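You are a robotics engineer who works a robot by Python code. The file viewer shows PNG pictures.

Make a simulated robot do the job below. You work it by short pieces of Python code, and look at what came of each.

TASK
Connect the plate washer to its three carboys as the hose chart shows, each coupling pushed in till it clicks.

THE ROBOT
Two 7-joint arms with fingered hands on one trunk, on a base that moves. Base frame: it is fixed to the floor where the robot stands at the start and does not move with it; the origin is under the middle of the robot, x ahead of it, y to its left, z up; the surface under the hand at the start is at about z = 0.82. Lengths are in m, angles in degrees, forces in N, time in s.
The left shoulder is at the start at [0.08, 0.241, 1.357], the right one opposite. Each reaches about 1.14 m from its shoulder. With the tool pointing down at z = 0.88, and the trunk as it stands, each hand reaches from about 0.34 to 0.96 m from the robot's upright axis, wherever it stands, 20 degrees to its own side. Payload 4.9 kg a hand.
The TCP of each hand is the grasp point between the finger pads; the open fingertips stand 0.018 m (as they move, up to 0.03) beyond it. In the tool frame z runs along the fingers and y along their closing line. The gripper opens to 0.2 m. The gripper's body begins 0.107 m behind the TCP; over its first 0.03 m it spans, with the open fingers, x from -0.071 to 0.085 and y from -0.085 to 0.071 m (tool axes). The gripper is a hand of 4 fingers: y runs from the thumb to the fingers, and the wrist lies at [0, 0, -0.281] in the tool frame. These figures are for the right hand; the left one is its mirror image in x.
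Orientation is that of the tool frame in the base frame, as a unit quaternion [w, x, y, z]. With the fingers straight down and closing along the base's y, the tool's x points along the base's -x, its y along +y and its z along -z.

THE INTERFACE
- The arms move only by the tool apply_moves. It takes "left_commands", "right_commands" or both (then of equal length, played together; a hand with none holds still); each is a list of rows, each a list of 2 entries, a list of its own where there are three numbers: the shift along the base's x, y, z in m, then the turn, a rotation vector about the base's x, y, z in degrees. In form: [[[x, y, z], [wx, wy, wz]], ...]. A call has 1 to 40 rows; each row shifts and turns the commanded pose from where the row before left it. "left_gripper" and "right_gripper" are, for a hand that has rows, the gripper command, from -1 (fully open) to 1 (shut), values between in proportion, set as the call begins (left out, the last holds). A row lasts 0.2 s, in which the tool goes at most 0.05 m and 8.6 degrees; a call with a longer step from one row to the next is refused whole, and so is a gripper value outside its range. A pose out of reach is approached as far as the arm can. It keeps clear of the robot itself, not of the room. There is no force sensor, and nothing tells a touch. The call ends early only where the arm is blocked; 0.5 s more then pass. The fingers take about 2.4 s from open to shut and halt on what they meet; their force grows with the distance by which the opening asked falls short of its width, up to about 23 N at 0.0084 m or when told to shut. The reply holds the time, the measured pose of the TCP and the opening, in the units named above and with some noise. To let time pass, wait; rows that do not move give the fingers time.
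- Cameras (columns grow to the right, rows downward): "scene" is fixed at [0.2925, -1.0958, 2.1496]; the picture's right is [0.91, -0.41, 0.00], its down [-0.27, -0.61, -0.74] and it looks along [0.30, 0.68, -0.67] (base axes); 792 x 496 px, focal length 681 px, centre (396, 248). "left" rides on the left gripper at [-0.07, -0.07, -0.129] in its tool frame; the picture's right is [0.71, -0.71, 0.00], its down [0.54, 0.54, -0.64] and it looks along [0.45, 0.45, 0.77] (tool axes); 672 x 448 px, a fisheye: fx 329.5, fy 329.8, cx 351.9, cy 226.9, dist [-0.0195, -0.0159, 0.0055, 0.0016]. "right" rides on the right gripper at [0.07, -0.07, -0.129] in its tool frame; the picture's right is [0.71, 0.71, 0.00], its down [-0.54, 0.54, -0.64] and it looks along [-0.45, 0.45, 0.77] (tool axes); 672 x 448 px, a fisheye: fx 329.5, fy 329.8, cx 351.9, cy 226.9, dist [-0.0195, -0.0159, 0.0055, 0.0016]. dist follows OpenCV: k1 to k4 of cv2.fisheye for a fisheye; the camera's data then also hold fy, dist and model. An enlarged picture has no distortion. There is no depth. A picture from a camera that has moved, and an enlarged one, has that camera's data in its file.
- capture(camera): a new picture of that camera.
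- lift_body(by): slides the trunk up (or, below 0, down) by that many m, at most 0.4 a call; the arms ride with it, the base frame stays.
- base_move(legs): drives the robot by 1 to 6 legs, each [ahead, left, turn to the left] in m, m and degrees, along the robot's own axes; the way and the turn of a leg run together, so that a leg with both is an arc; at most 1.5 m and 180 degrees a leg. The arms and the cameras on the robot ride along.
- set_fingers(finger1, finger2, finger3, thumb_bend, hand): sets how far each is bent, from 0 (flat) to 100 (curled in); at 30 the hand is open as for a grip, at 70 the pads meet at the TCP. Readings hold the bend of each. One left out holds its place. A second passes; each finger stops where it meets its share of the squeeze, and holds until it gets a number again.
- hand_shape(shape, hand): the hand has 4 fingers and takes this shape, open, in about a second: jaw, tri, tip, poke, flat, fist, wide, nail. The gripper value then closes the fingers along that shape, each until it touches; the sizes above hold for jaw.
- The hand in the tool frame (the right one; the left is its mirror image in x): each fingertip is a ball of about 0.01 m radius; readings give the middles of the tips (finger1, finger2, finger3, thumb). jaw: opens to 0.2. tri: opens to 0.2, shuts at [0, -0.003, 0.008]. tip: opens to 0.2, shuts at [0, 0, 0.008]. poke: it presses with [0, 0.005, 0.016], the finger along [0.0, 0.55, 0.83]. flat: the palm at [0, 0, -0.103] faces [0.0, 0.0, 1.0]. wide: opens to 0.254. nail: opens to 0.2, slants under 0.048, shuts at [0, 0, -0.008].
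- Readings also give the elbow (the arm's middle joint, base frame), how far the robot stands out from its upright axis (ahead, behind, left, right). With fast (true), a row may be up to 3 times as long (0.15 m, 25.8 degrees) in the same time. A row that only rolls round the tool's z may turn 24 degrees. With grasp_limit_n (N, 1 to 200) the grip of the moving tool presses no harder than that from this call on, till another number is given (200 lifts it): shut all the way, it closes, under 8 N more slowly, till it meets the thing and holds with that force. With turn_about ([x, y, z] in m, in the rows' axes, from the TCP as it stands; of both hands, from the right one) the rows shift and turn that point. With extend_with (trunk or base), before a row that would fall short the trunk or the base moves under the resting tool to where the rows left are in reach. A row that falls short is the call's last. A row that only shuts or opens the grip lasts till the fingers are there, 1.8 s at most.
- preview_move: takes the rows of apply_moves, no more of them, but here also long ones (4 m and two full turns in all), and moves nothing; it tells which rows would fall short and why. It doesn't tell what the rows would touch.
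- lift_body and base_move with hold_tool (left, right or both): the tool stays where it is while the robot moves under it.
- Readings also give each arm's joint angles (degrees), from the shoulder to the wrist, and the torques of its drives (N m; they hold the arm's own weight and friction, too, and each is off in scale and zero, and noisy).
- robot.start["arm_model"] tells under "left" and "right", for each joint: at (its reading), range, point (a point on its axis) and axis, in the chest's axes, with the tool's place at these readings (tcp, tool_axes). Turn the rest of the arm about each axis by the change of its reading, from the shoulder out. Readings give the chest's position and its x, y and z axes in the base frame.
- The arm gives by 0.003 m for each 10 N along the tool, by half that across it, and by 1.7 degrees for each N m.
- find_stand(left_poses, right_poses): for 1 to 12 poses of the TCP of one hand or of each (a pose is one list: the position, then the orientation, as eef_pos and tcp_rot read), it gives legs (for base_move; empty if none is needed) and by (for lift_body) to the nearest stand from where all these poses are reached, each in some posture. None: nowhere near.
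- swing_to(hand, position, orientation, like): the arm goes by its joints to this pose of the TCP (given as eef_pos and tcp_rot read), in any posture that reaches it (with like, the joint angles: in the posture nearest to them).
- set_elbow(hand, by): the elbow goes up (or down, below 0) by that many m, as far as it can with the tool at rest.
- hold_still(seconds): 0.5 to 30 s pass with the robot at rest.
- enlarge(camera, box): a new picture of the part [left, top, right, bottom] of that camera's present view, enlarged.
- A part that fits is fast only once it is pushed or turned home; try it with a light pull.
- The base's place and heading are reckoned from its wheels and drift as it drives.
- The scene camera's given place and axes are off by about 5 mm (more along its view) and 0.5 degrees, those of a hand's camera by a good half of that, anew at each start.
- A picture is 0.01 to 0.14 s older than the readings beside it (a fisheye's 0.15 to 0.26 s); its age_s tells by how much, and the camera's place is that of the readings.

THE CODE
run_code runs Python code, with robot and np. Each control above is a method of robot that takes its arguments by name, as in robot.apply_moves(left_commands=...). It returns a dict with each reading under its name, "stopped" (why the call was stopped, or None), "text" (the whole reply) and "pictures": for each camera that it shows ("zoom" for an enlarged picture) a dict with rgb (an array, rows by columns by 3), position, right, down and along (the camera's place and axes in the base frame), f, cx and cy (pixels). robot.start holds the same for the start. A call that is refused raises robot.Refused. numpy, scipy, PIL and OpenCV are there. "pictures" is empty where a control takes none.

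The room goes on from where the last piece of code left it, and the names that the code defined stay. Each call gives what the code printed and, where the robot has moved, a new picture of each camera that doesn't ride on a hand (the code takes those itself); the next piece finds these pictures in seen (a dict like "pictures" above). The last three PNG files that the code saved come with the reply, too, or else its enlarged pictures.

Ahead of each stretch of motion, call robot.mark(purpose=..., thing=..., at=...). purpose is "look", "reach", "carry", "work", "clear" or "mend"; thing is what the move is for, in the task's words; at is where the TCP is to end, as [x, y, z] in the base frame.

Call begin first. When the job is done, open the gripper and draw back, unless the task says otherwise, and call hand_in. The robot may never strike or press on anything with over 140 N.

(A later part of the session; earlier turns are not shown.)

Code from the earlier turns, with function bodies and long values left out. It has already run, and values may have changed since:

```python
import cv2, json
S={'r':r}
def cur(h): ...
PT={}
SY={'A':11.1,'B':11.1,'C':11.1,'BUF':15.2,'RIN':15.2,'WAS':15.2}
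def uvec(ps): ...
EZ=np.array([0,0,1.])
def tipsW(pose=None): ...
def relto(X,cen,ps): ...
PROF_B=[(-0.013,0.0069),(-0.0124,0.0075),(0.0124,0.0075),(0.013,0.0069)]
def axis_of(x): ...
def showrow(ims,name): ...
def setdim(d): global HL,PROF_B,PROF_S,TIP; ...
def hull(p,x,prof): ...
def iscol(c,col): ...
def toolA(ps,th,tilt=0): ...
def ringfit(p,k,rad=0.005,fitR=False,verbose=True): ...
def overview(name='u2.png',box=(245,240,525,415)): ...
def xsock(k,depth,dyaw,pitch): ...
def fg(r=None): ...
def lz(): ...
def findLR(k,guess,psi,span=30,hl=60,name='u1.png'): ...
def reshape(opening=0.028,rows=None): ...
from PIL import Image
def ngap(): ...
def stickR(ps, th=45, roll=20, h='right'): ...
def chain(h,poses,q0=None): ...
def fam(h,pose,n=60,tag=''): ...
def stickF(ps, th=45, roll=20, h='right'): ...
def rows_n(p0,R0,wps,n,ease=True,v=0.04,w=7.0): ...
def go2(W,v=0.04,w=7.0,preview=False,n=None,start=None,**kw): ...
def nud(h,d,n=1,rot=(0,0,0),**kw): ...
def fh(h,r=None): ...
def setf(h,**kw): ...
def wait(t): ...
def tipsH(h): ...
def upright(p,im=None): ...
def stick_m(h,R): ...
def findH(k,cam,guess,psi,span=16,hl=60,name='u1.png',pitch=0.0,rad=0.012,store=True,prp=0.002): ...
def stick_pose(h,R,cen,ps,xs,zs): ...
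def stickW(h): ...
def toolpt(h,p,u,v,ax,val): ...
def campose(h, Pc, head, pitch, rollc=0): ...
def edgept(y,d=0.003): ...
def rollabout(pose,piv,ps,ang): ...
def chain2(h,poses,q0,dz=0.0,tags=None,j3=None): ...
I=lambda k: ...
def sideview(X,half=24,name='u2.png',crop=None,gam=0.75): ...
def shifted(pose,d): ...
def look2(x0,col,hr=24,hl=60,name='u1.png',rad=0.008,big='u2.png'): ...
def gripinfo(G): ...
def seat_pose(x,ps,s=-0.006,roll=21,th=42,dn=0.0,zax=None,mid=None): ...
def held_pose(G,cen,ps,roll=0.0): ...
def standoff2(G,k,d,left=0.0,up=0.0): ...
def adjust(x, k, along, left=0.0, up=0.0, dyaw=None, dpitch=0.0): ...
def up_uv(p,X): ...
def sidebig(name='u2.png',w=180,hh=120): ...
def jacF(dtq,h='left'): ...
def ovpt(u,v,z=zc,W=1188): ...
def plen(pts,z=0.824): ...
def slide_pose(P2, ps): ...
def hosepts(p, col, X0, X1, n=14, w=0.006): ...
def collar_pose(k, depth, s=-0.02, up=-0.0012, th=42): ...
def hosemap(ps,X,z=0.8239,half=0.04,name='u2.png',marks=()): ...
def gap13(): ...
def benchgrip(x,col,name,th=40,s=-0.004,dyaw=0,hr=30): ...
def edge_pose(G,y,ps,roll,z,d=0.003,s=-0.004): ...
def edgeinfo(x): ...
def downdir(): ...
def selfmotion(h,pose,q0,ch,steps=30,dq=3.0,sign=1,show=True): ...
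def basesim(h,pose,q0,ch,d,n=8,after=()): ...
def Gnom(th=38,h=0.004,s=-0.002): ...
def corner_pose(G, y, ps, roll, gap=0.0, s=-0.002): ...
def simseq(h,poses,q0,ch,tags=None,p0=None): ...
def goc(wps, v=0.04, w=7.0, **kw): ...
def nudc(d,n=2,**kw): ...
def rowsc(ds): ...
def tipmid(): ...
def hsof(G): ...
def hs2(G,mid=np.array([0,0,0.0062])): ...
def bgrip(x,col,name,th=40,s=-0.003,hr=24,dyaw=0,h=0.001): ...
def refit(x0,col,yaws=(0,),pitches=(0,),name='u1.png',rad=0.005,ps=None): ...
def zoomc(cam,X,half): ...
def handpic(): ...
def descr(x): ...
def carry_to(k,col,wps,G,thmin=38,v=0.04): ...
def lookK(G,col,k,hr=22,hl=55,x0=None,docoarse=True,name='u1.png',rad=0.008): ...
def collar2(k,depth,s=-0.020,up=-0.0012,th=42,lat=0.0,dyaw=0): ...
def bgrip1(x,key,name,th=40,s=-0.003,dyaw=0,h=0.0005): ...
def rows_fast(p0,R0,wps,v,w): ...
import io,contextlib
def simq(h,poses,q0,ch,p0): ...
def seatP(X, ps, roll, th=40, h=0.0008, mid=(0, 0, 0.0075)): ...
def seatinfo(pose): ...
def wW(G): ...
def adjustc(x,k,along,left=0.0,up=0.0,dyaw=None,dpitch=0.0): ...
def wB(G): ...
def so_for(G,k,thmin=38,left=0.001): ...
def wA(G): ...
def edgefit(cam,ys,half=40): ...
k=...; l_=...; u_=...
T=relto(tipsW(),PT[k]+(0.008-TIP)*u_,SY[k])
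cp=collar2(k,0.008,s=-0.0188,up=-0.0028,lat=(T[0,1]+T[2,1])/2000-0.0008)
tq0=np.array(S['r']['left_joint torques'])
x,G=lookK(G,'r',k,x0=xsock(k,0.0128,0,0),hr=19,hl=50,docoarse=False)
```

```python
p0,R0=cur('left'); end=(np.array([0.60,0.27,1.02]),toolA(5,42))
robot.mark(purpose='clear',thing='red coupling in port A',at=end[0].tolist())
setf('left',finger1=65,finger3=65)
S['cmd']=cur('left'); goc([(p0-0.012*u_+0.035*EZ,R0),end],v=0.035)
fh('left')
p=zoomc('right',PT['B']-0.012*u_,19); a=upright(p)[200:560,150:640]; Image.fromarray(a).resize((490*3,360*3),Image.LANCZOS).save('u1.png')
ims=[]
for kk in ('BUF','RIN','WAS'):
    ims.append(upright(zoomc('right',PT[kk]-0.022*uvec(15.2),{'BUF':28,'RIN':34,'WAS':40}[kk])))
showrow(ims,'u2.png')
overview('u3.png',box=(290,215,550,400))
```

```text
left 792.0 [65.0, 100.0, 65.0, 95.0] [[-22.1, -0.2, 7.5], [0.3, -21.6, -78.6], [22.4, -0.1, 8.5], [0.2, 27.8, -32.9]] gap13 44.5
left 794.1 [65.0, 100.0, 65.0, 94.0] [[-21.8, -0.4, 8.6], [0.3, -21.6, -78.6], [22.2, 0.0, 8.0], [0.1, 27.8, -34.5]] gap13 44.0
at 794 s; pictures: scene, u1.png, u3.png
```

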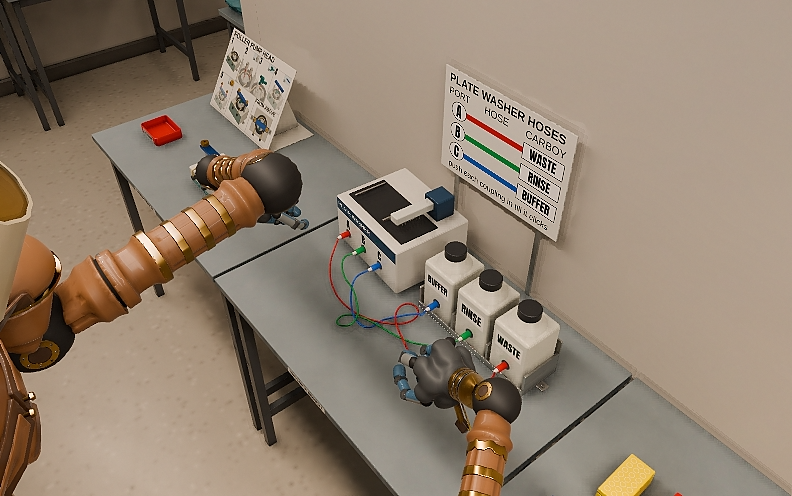

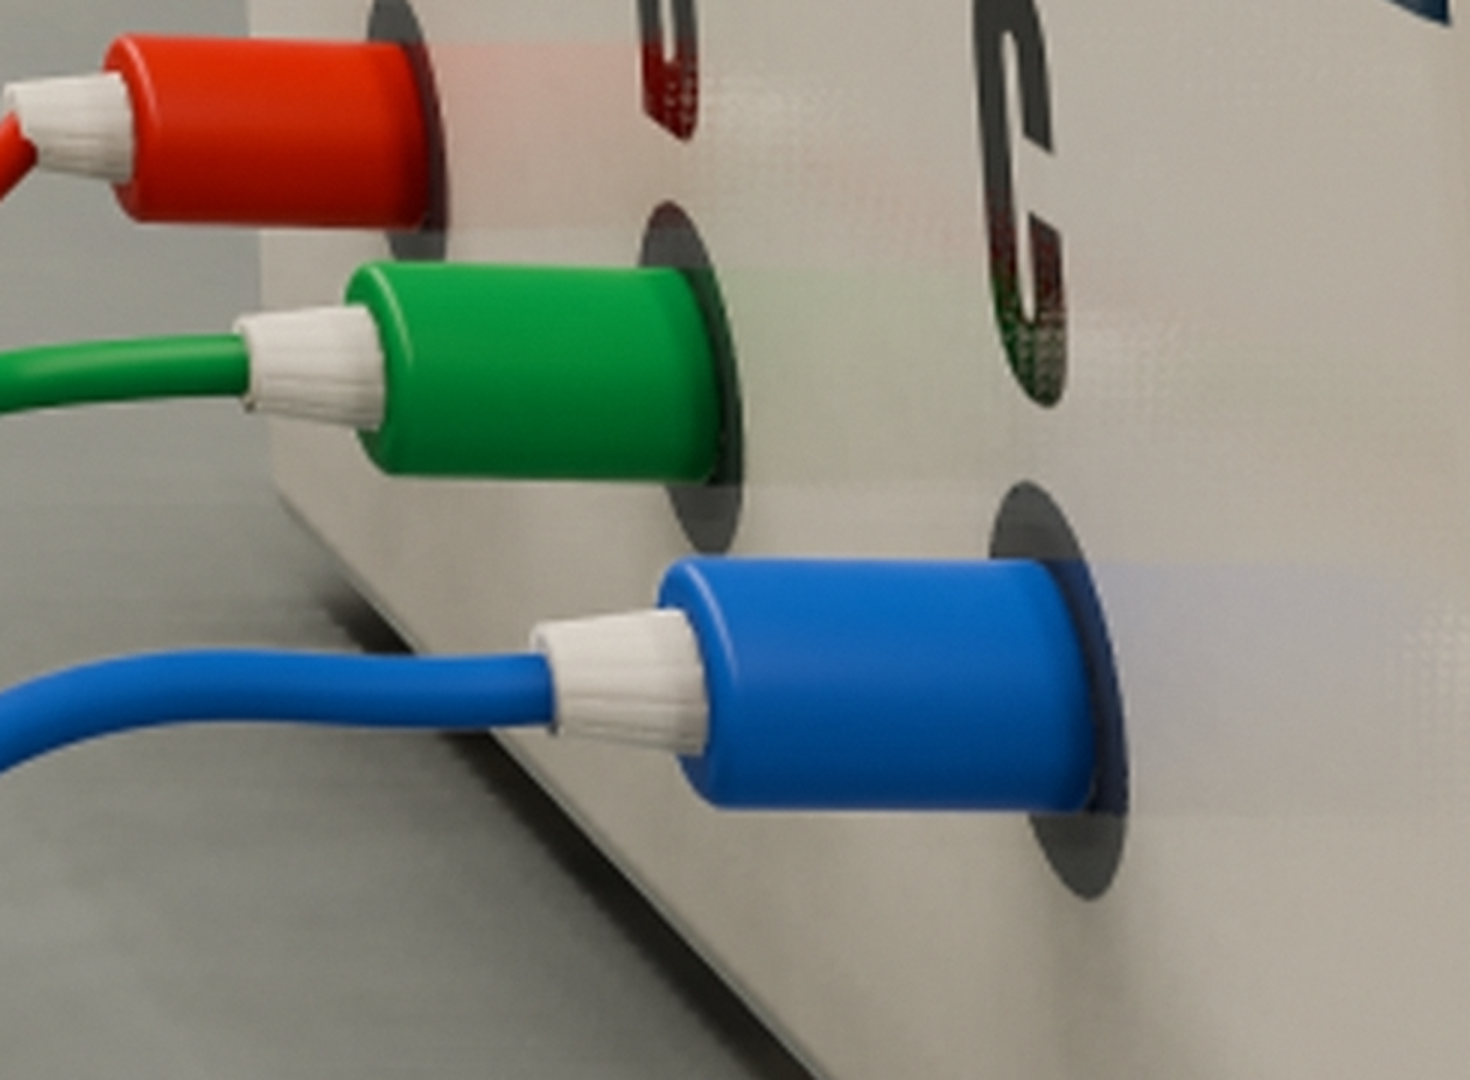

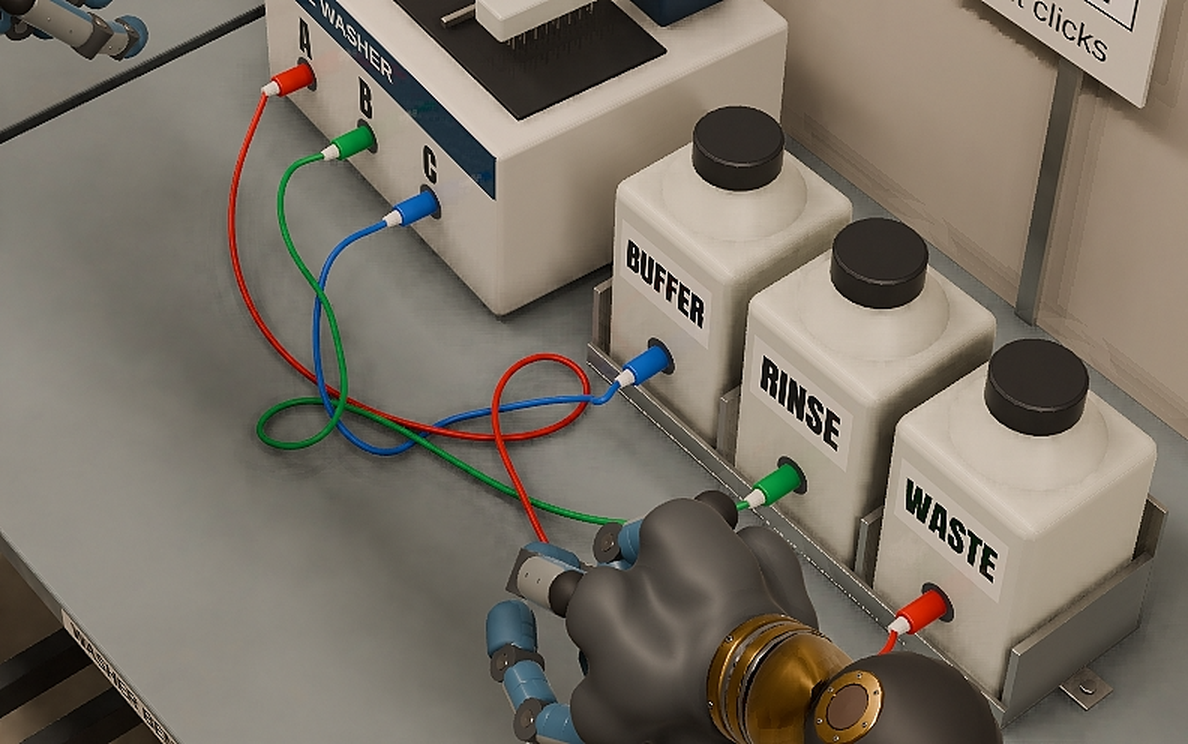

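```python
def depthof(kk,col,half):
    p=zoomc('right',PT[kk]-0.014*uvec(SY[kk]),half)
    b=io.StringIO()
    with contextlib.redirect_stdout(b): q=ringfit(p,kk,rad=0.006)[0]
    im=cv2.GaussianBlur(q['rgb'].astype(np.float32),(0,0),1.0); u=uvec(SY[kk])
    R_,G_,B_=im[...,0],im[...,1],im[...,2]; sat={'r':R_-np.maximum(G_,B_),'g':G_-np.maximum(R_,B_),'b':B_-np.maximum(R_,G_)}[col]
    m=(sat>22)&iscol(im,col); best=None
    for dep in np.arange(0.009,0.0151,0.0001):
        for pit in (-3,-2,-1,0,1):
            xx=xsock(kk,0,0,pit); xx[:3]=PT[kk]+(dep-TIP)*axis_of(xx); T=np.zeros(m.shape,np.uint8); cv2.fillPoly(T,[(hull(q,xx,PROF_B)*16).astype(np.int32)],1,shift=4)
            sc=(m&(T>0)).sum()*2-T.sum()
            if best is None or sc>best[0]: best=(sc,dep,pit,xx)
    o=q['rgb'].copy(); cv2.polylines(o,[(hull(q,best[3],PROF_B)*16).astype(np.int32)],True,(255,255,0),1,shift=4)
    print(kk,'depth %.1f mm of 12.85, pitch %d |'%(best[1]*1000,best[2]),b.getvalue().strip()); return o[::-1,::-1][186:486,136:536]
ims=[depthof(*a) for a in (('A','r',19),('B','g',19),('C','b',19),('BUF','b',24),('RIN','g',32),('WAS','r',40))]
Image.fromarray(np.vstack([np.hstack(ims[:3]),np.hstack(ims[3:])])).resize((1800,900),Image.LANCZOS).save('u1.png')
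p=zoomc('right',PT['BUF']-0.045*uvec(15.2),34); Image.fromarray(upright(p)).resize((1000,1000),Image.LANCZOS).save('u2.png')
```

```text
A depth 13.3 mm of 12.85, pitch -1 | ring A shift mm [-2.2 -1.6] scale% 1.0 score 0.4
B depth 13.0 mm of 12.85, pitch -1 | ring B shift mm [-1.5 -0.7] scale% -0.3 score 0.71
C depth 12.9 mm of 12.85, pitch 0 | ring C shift mm [-1.7 -1.2] scale% 1.7 score 0.74
BUF depth 12.9 mm of 12.85, pitch 0 | ring BUF shift mm [-3.1 -0.8] scale% 1.3 score 0.76
RIN depth 12.7 mm of 12.85, pitch -1 | ring RIN shift mm [-0.2 -1.4] scale% 1.3 score 0.76
WAS depth 9.0 mm of 12.85, pitch -3 | ring WAS shift mm [6. 6.] scale% 0.0 score 0.0
at 794 s; pictures: u1.png, u2.png
```

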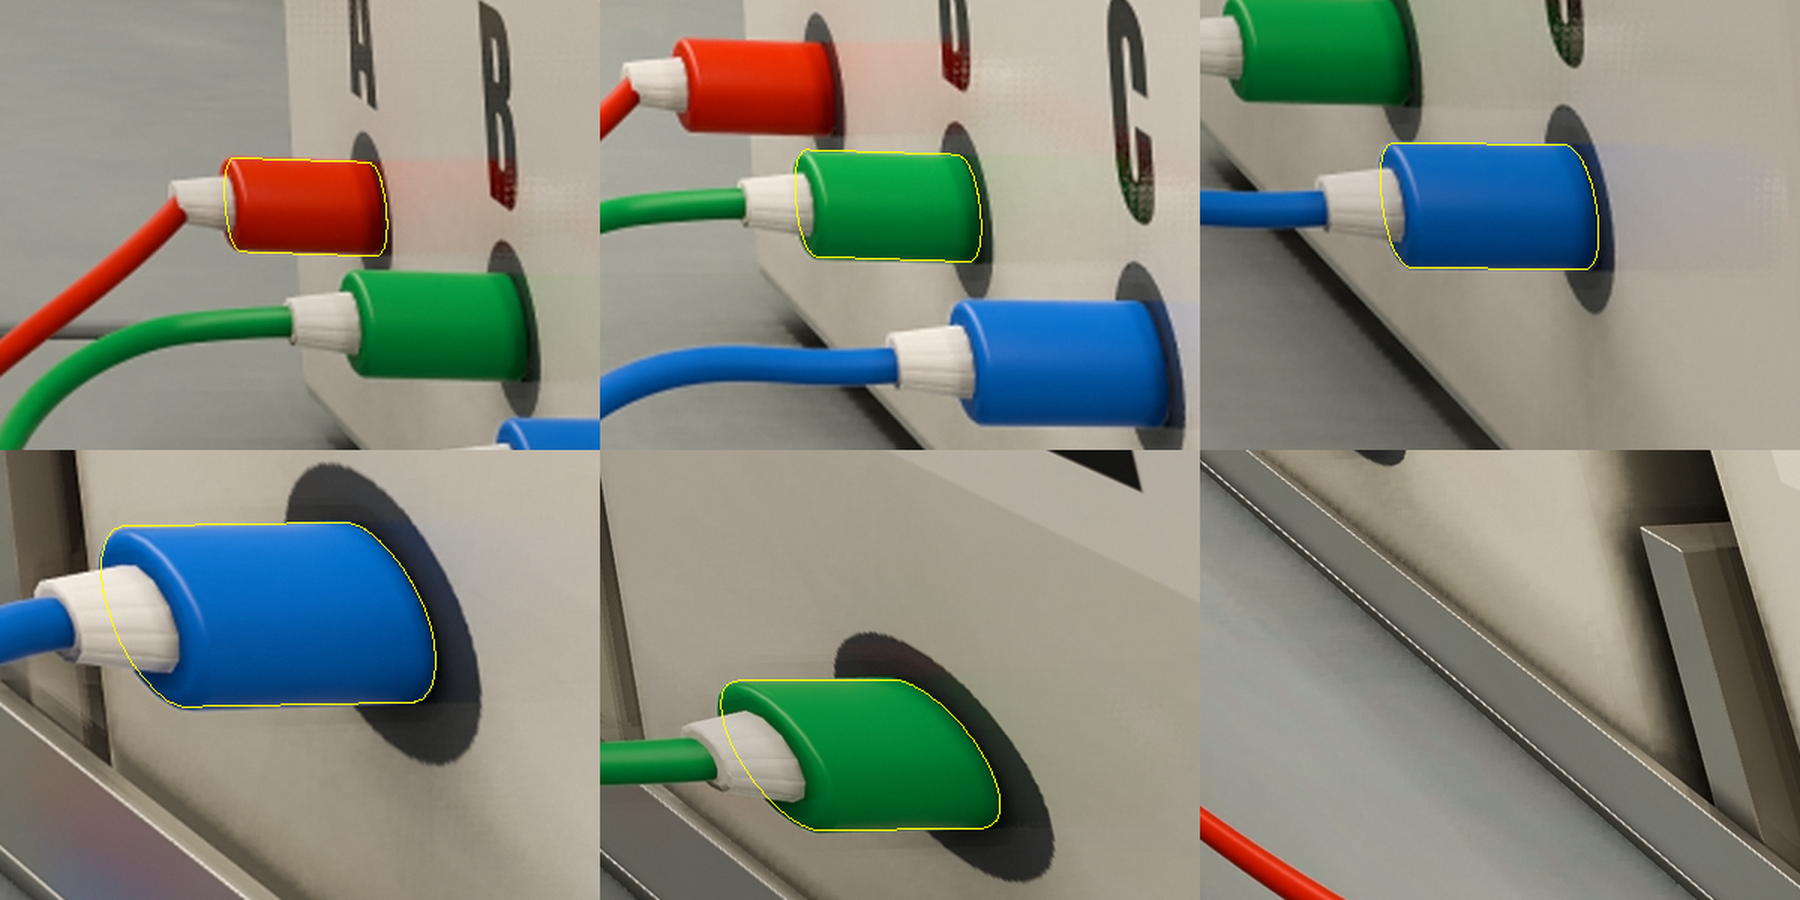

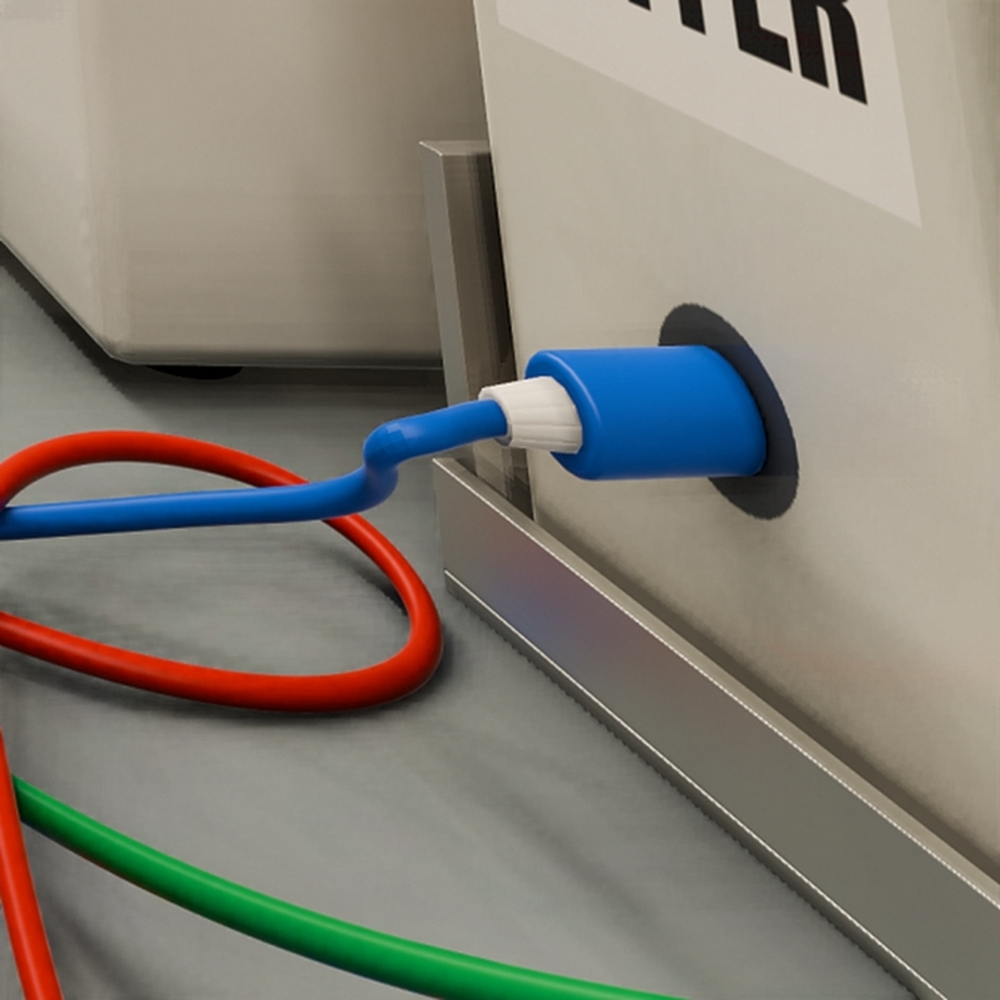

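```python
pl_,pr_=cur('left'),cur('right')
Le=(np.array([0.52,0.20,1.08]),pl_[1]); Re=(np.array([0.66,-0.60,1.05]),pr_[1])
robot.mark(purpose='clear',thing='hoses and couplings: both hands open and away',at=Le[0].tolist())
go2({'left':[Le],'right':[Re]},v=0.03,n=14,left_gripper=-1,right_gripper=-1)
r=S['r']; print(r['left_opening'],r['right_opening'],r['left_bend'],r['right_bend'],cur('left')[0],cur('right')[0])
ims=[depthof('WAS','r',28),depthof('RIN','g',24)]
Image.fromarray(np.hstack(ims)).resize((1600,600),Image.LANCZOS).save('u1.png')
overview('u2.png',box=(290,90,600,400)) if 0 else None
p=robot.enlarge(camera='scene',box=[300,60,600,410])['pictures']['zoom']; a=p['rgb']; Image.fromarray(a).resize((a.shape[1]*2,a.shape[0]*2),Image.LANCZOS).save('u2.png')
```

```text
0.1998 0.2002 [30.0, 30.0, 30.0, 30.0] [30.0, 30.0, 30.0, 30.0] [0.5196 0.1995 1.079 ] [ 0.66   -0.6013  1.052 ]
WAS depth 12.2 mm of 12.85, pitch -3 | ring WAS shift mm [-2.5  6. ] scale% -0.1 score 0.19
RIN depth 11.7 mm of 12.85, pitch -3 | ring RIN shift mm [3.  2.4] scale% 0.3 score 0.09
at 798 s; pictures: scene, u1.png, u2.png
```

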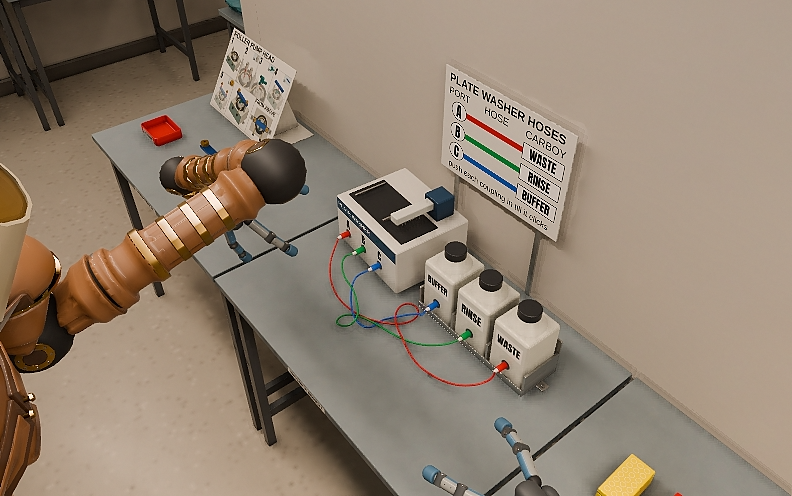

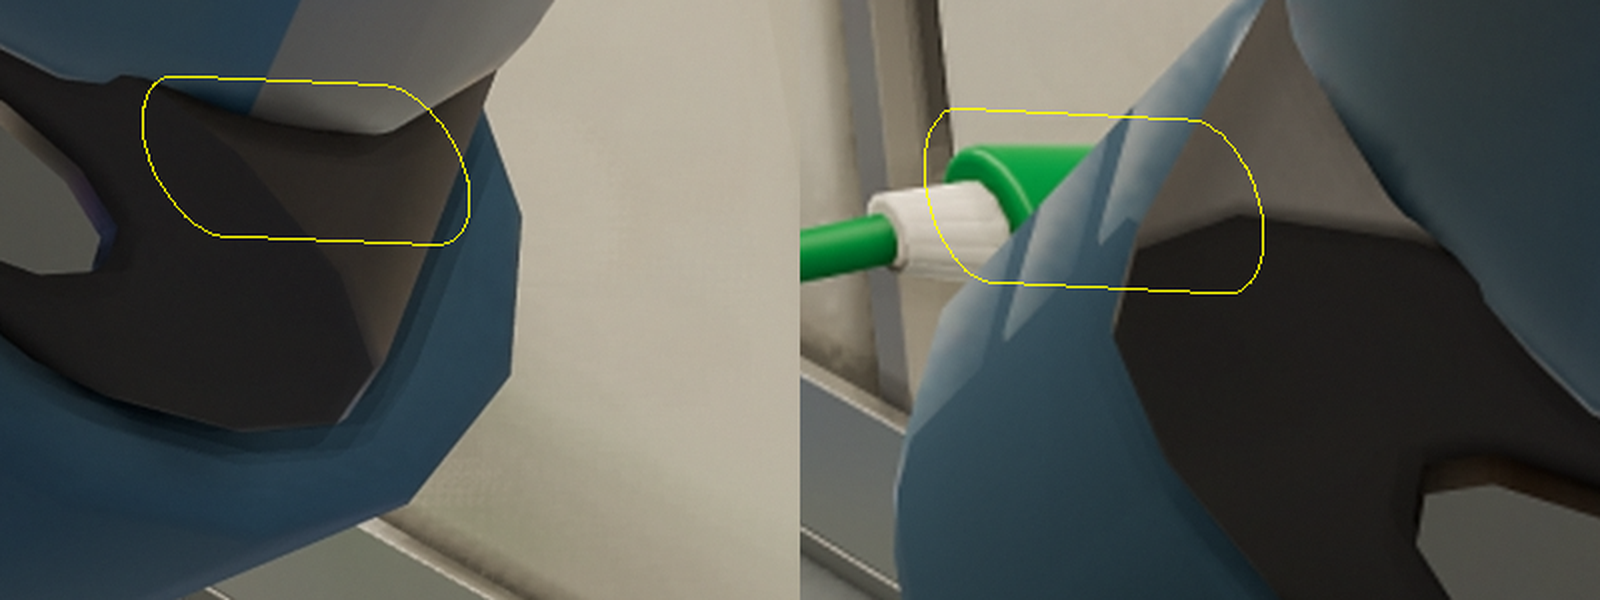

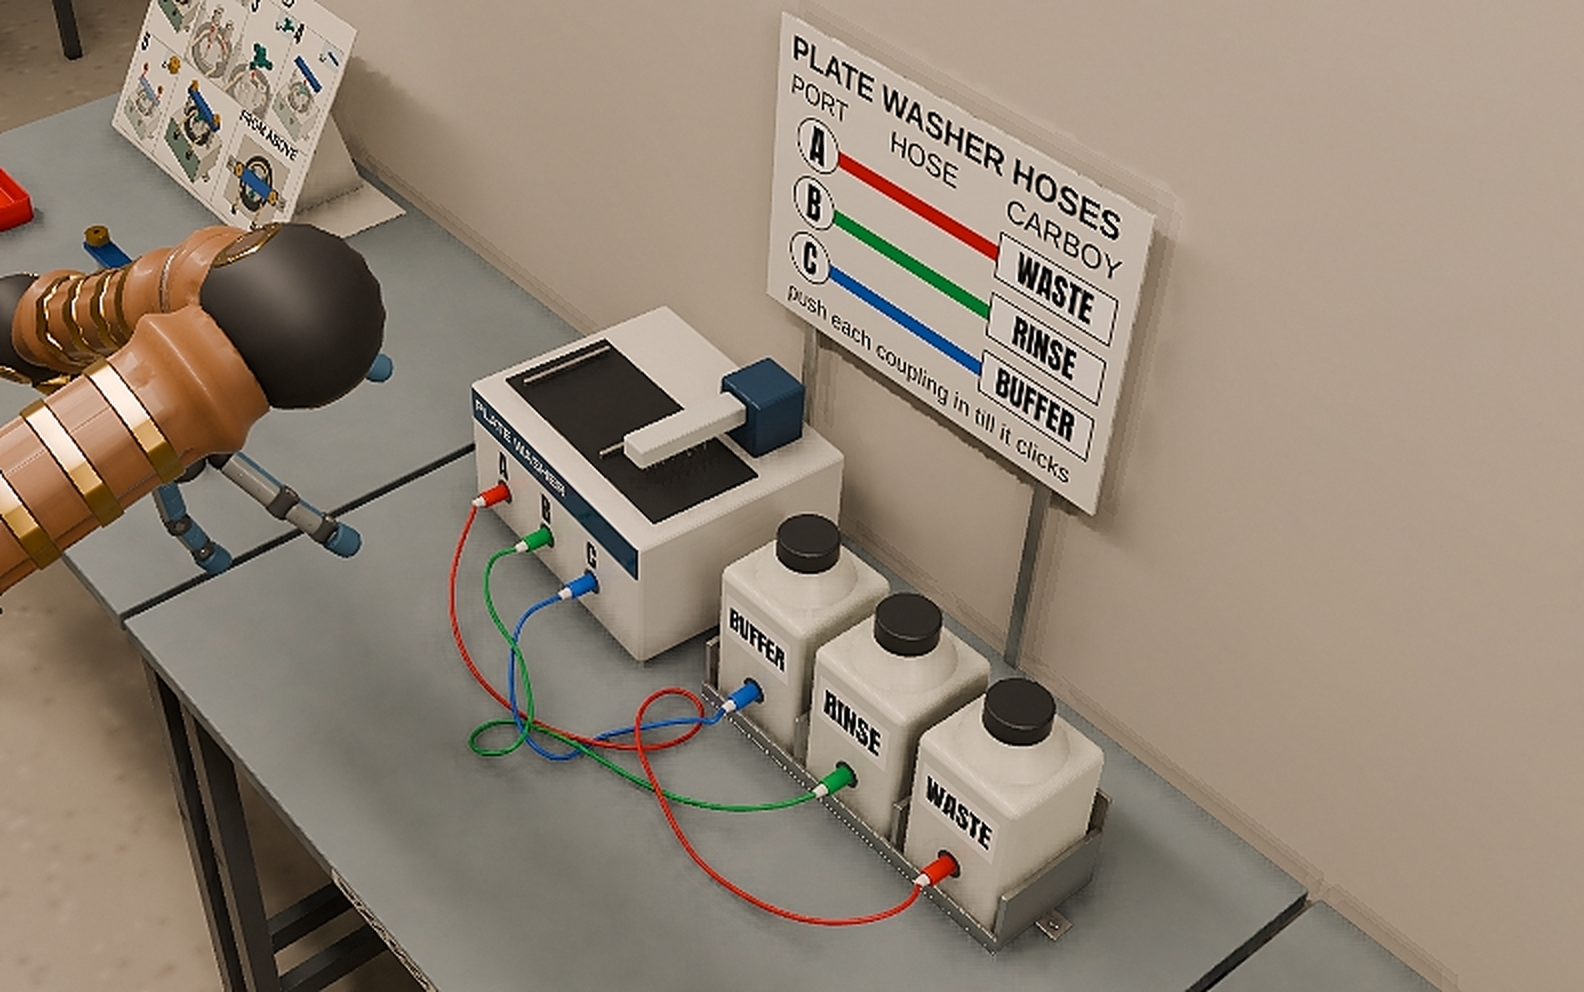

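```python
from PIL import Image
r=robot.capture(camera="scene")
im=r["pictures"]["scene"]["rgb"]
s=robot.start["pictures"]["scene"]["rgb"]
Image.fromarray(np.vstack([np.asarray(s),np.asarray(im)]).astype(np.uint8)).resize((1188,1488)).save("/tmp/final_cmp.png")
l=robot.capture(camera="left")["pictures"]["left"]["rgb"]
rr=robot.capture(camera="right")["pictures"]["right"]["rgb"]
Image.fromarray(np.hstack([np.asarray(l),np.asarray(rr)]).astype(np.uint8)).save("/tmp/final_hands.png")
print(r["text"][:1500])
```

```text
taken
at 798 s; pictures: final_cmp.png, final_hands.png
```

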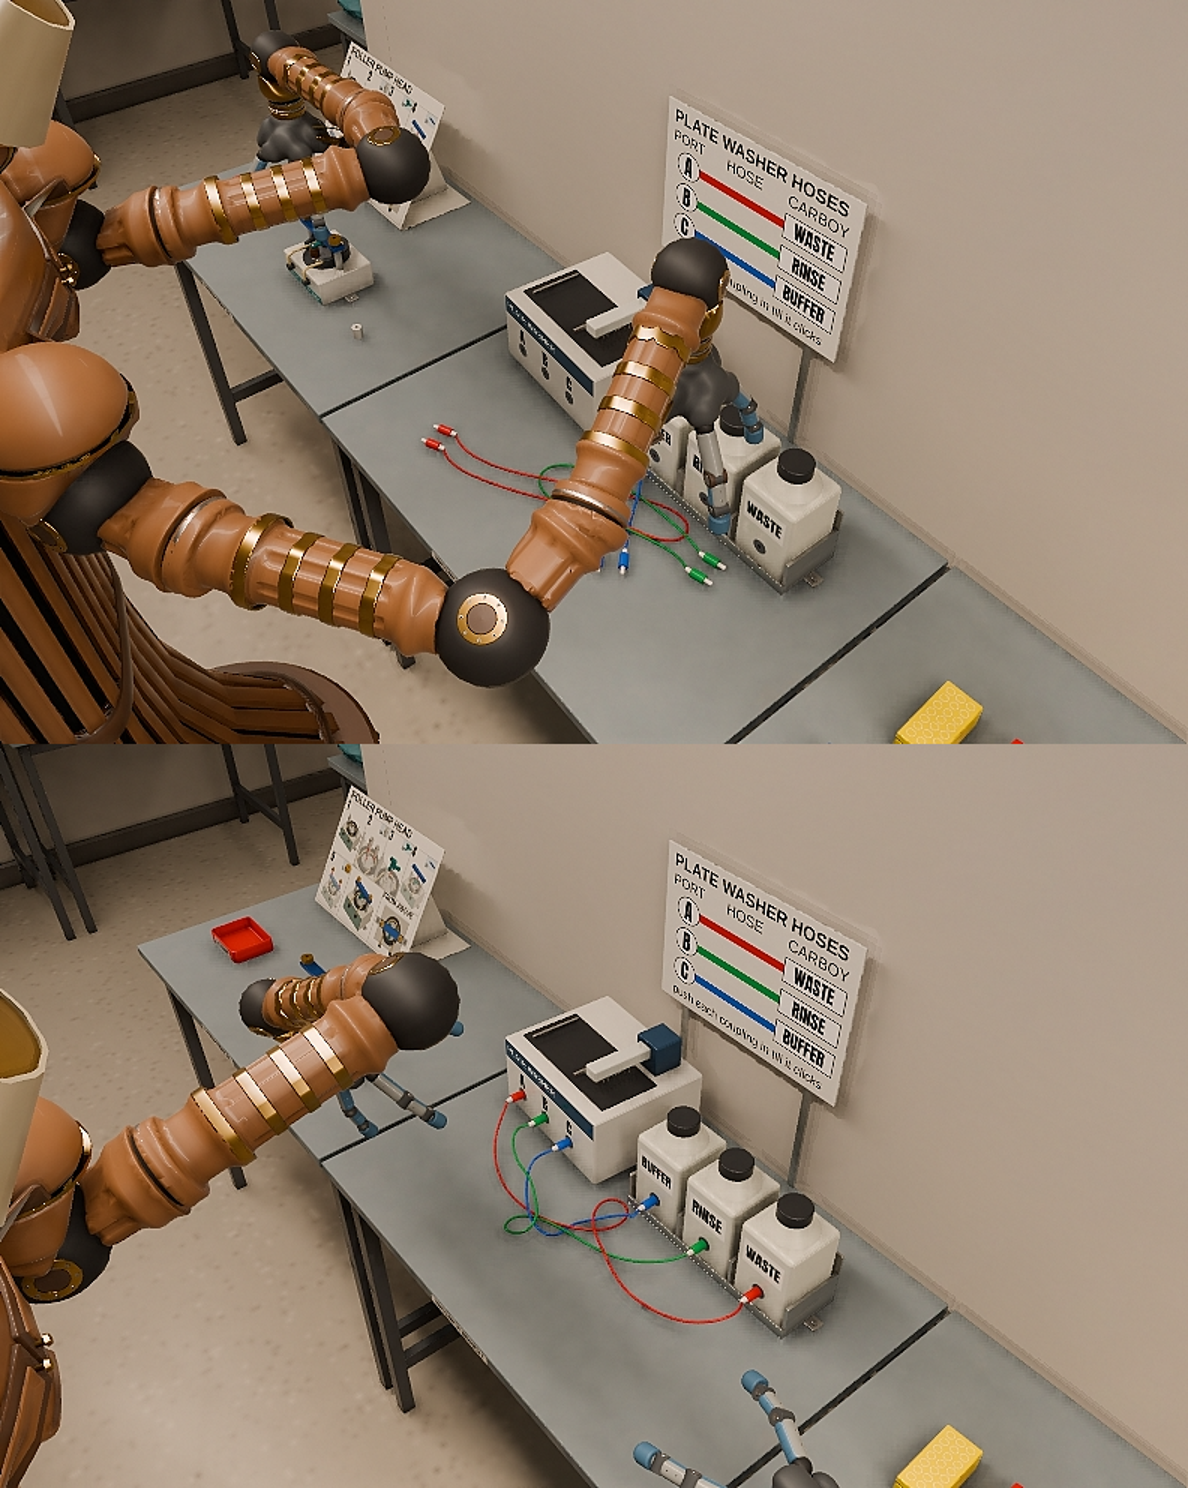

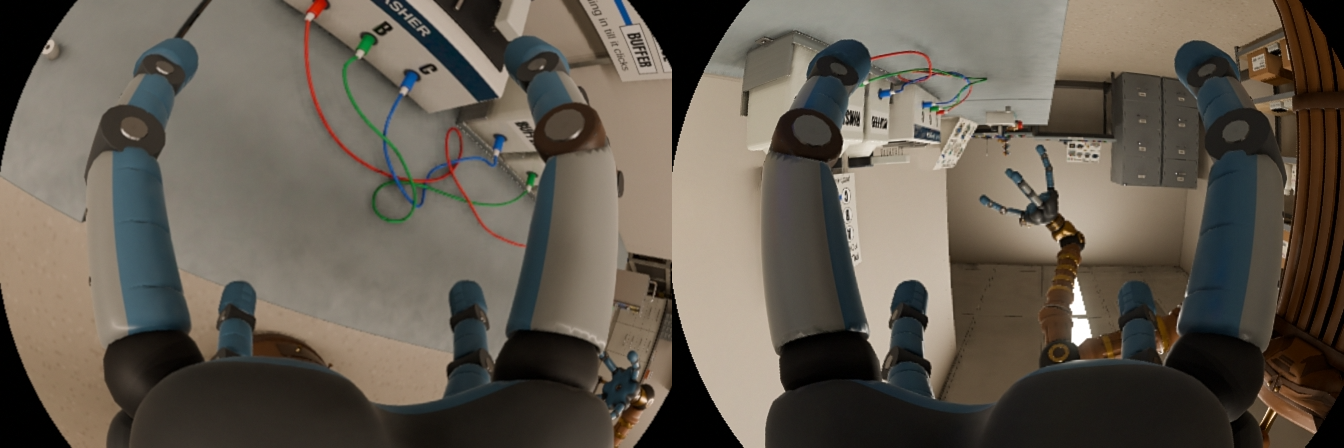

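```python
outs=[]
for (u,v) in [(433,306),(467,335),(501,367)]:
    z=robot.enlarge(camera="scene",box=[u-24,v-15,u+24,v+15])["pictures"]["zoom"]["rgb"]
    outs.append(np.asarray(Image.fromarray(np.asarray(z).astype(np.uint8)).resize((640,400))))
o2=[]
for (u,v) in [(344,235),(360,251),(375,267)]:
    z=robot.enlarge(camera="scene",box=[u-24,v-15,u+24,v+15])["pictures"]["zoom"]["rgb"]
    o2.append(np.asarray(Image.fromarray(np.asarray(z).astype(np.uint8)).resize((640,400))))
Image.fromarray(np.vstack([np.hstack(outs),np.hstack(o2)])).save("/tmp/final_zoom.png")
```

```text
at 798 s; pictures: final_zoom.png
```

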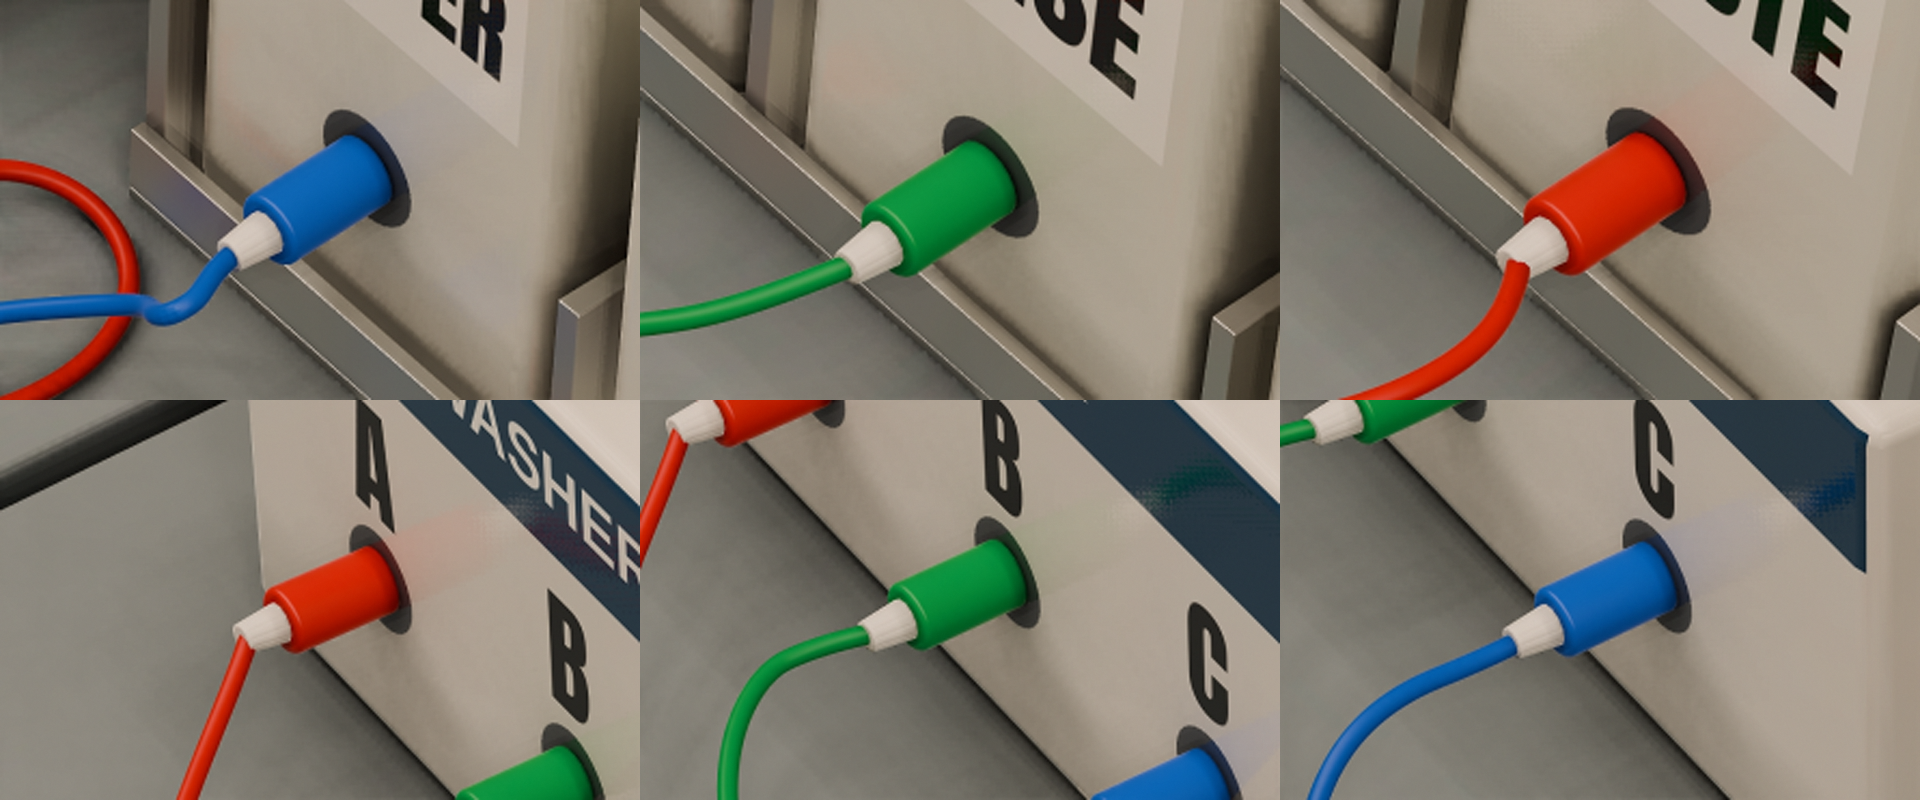

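Request:
hand_in()

```text
Handed in.
```

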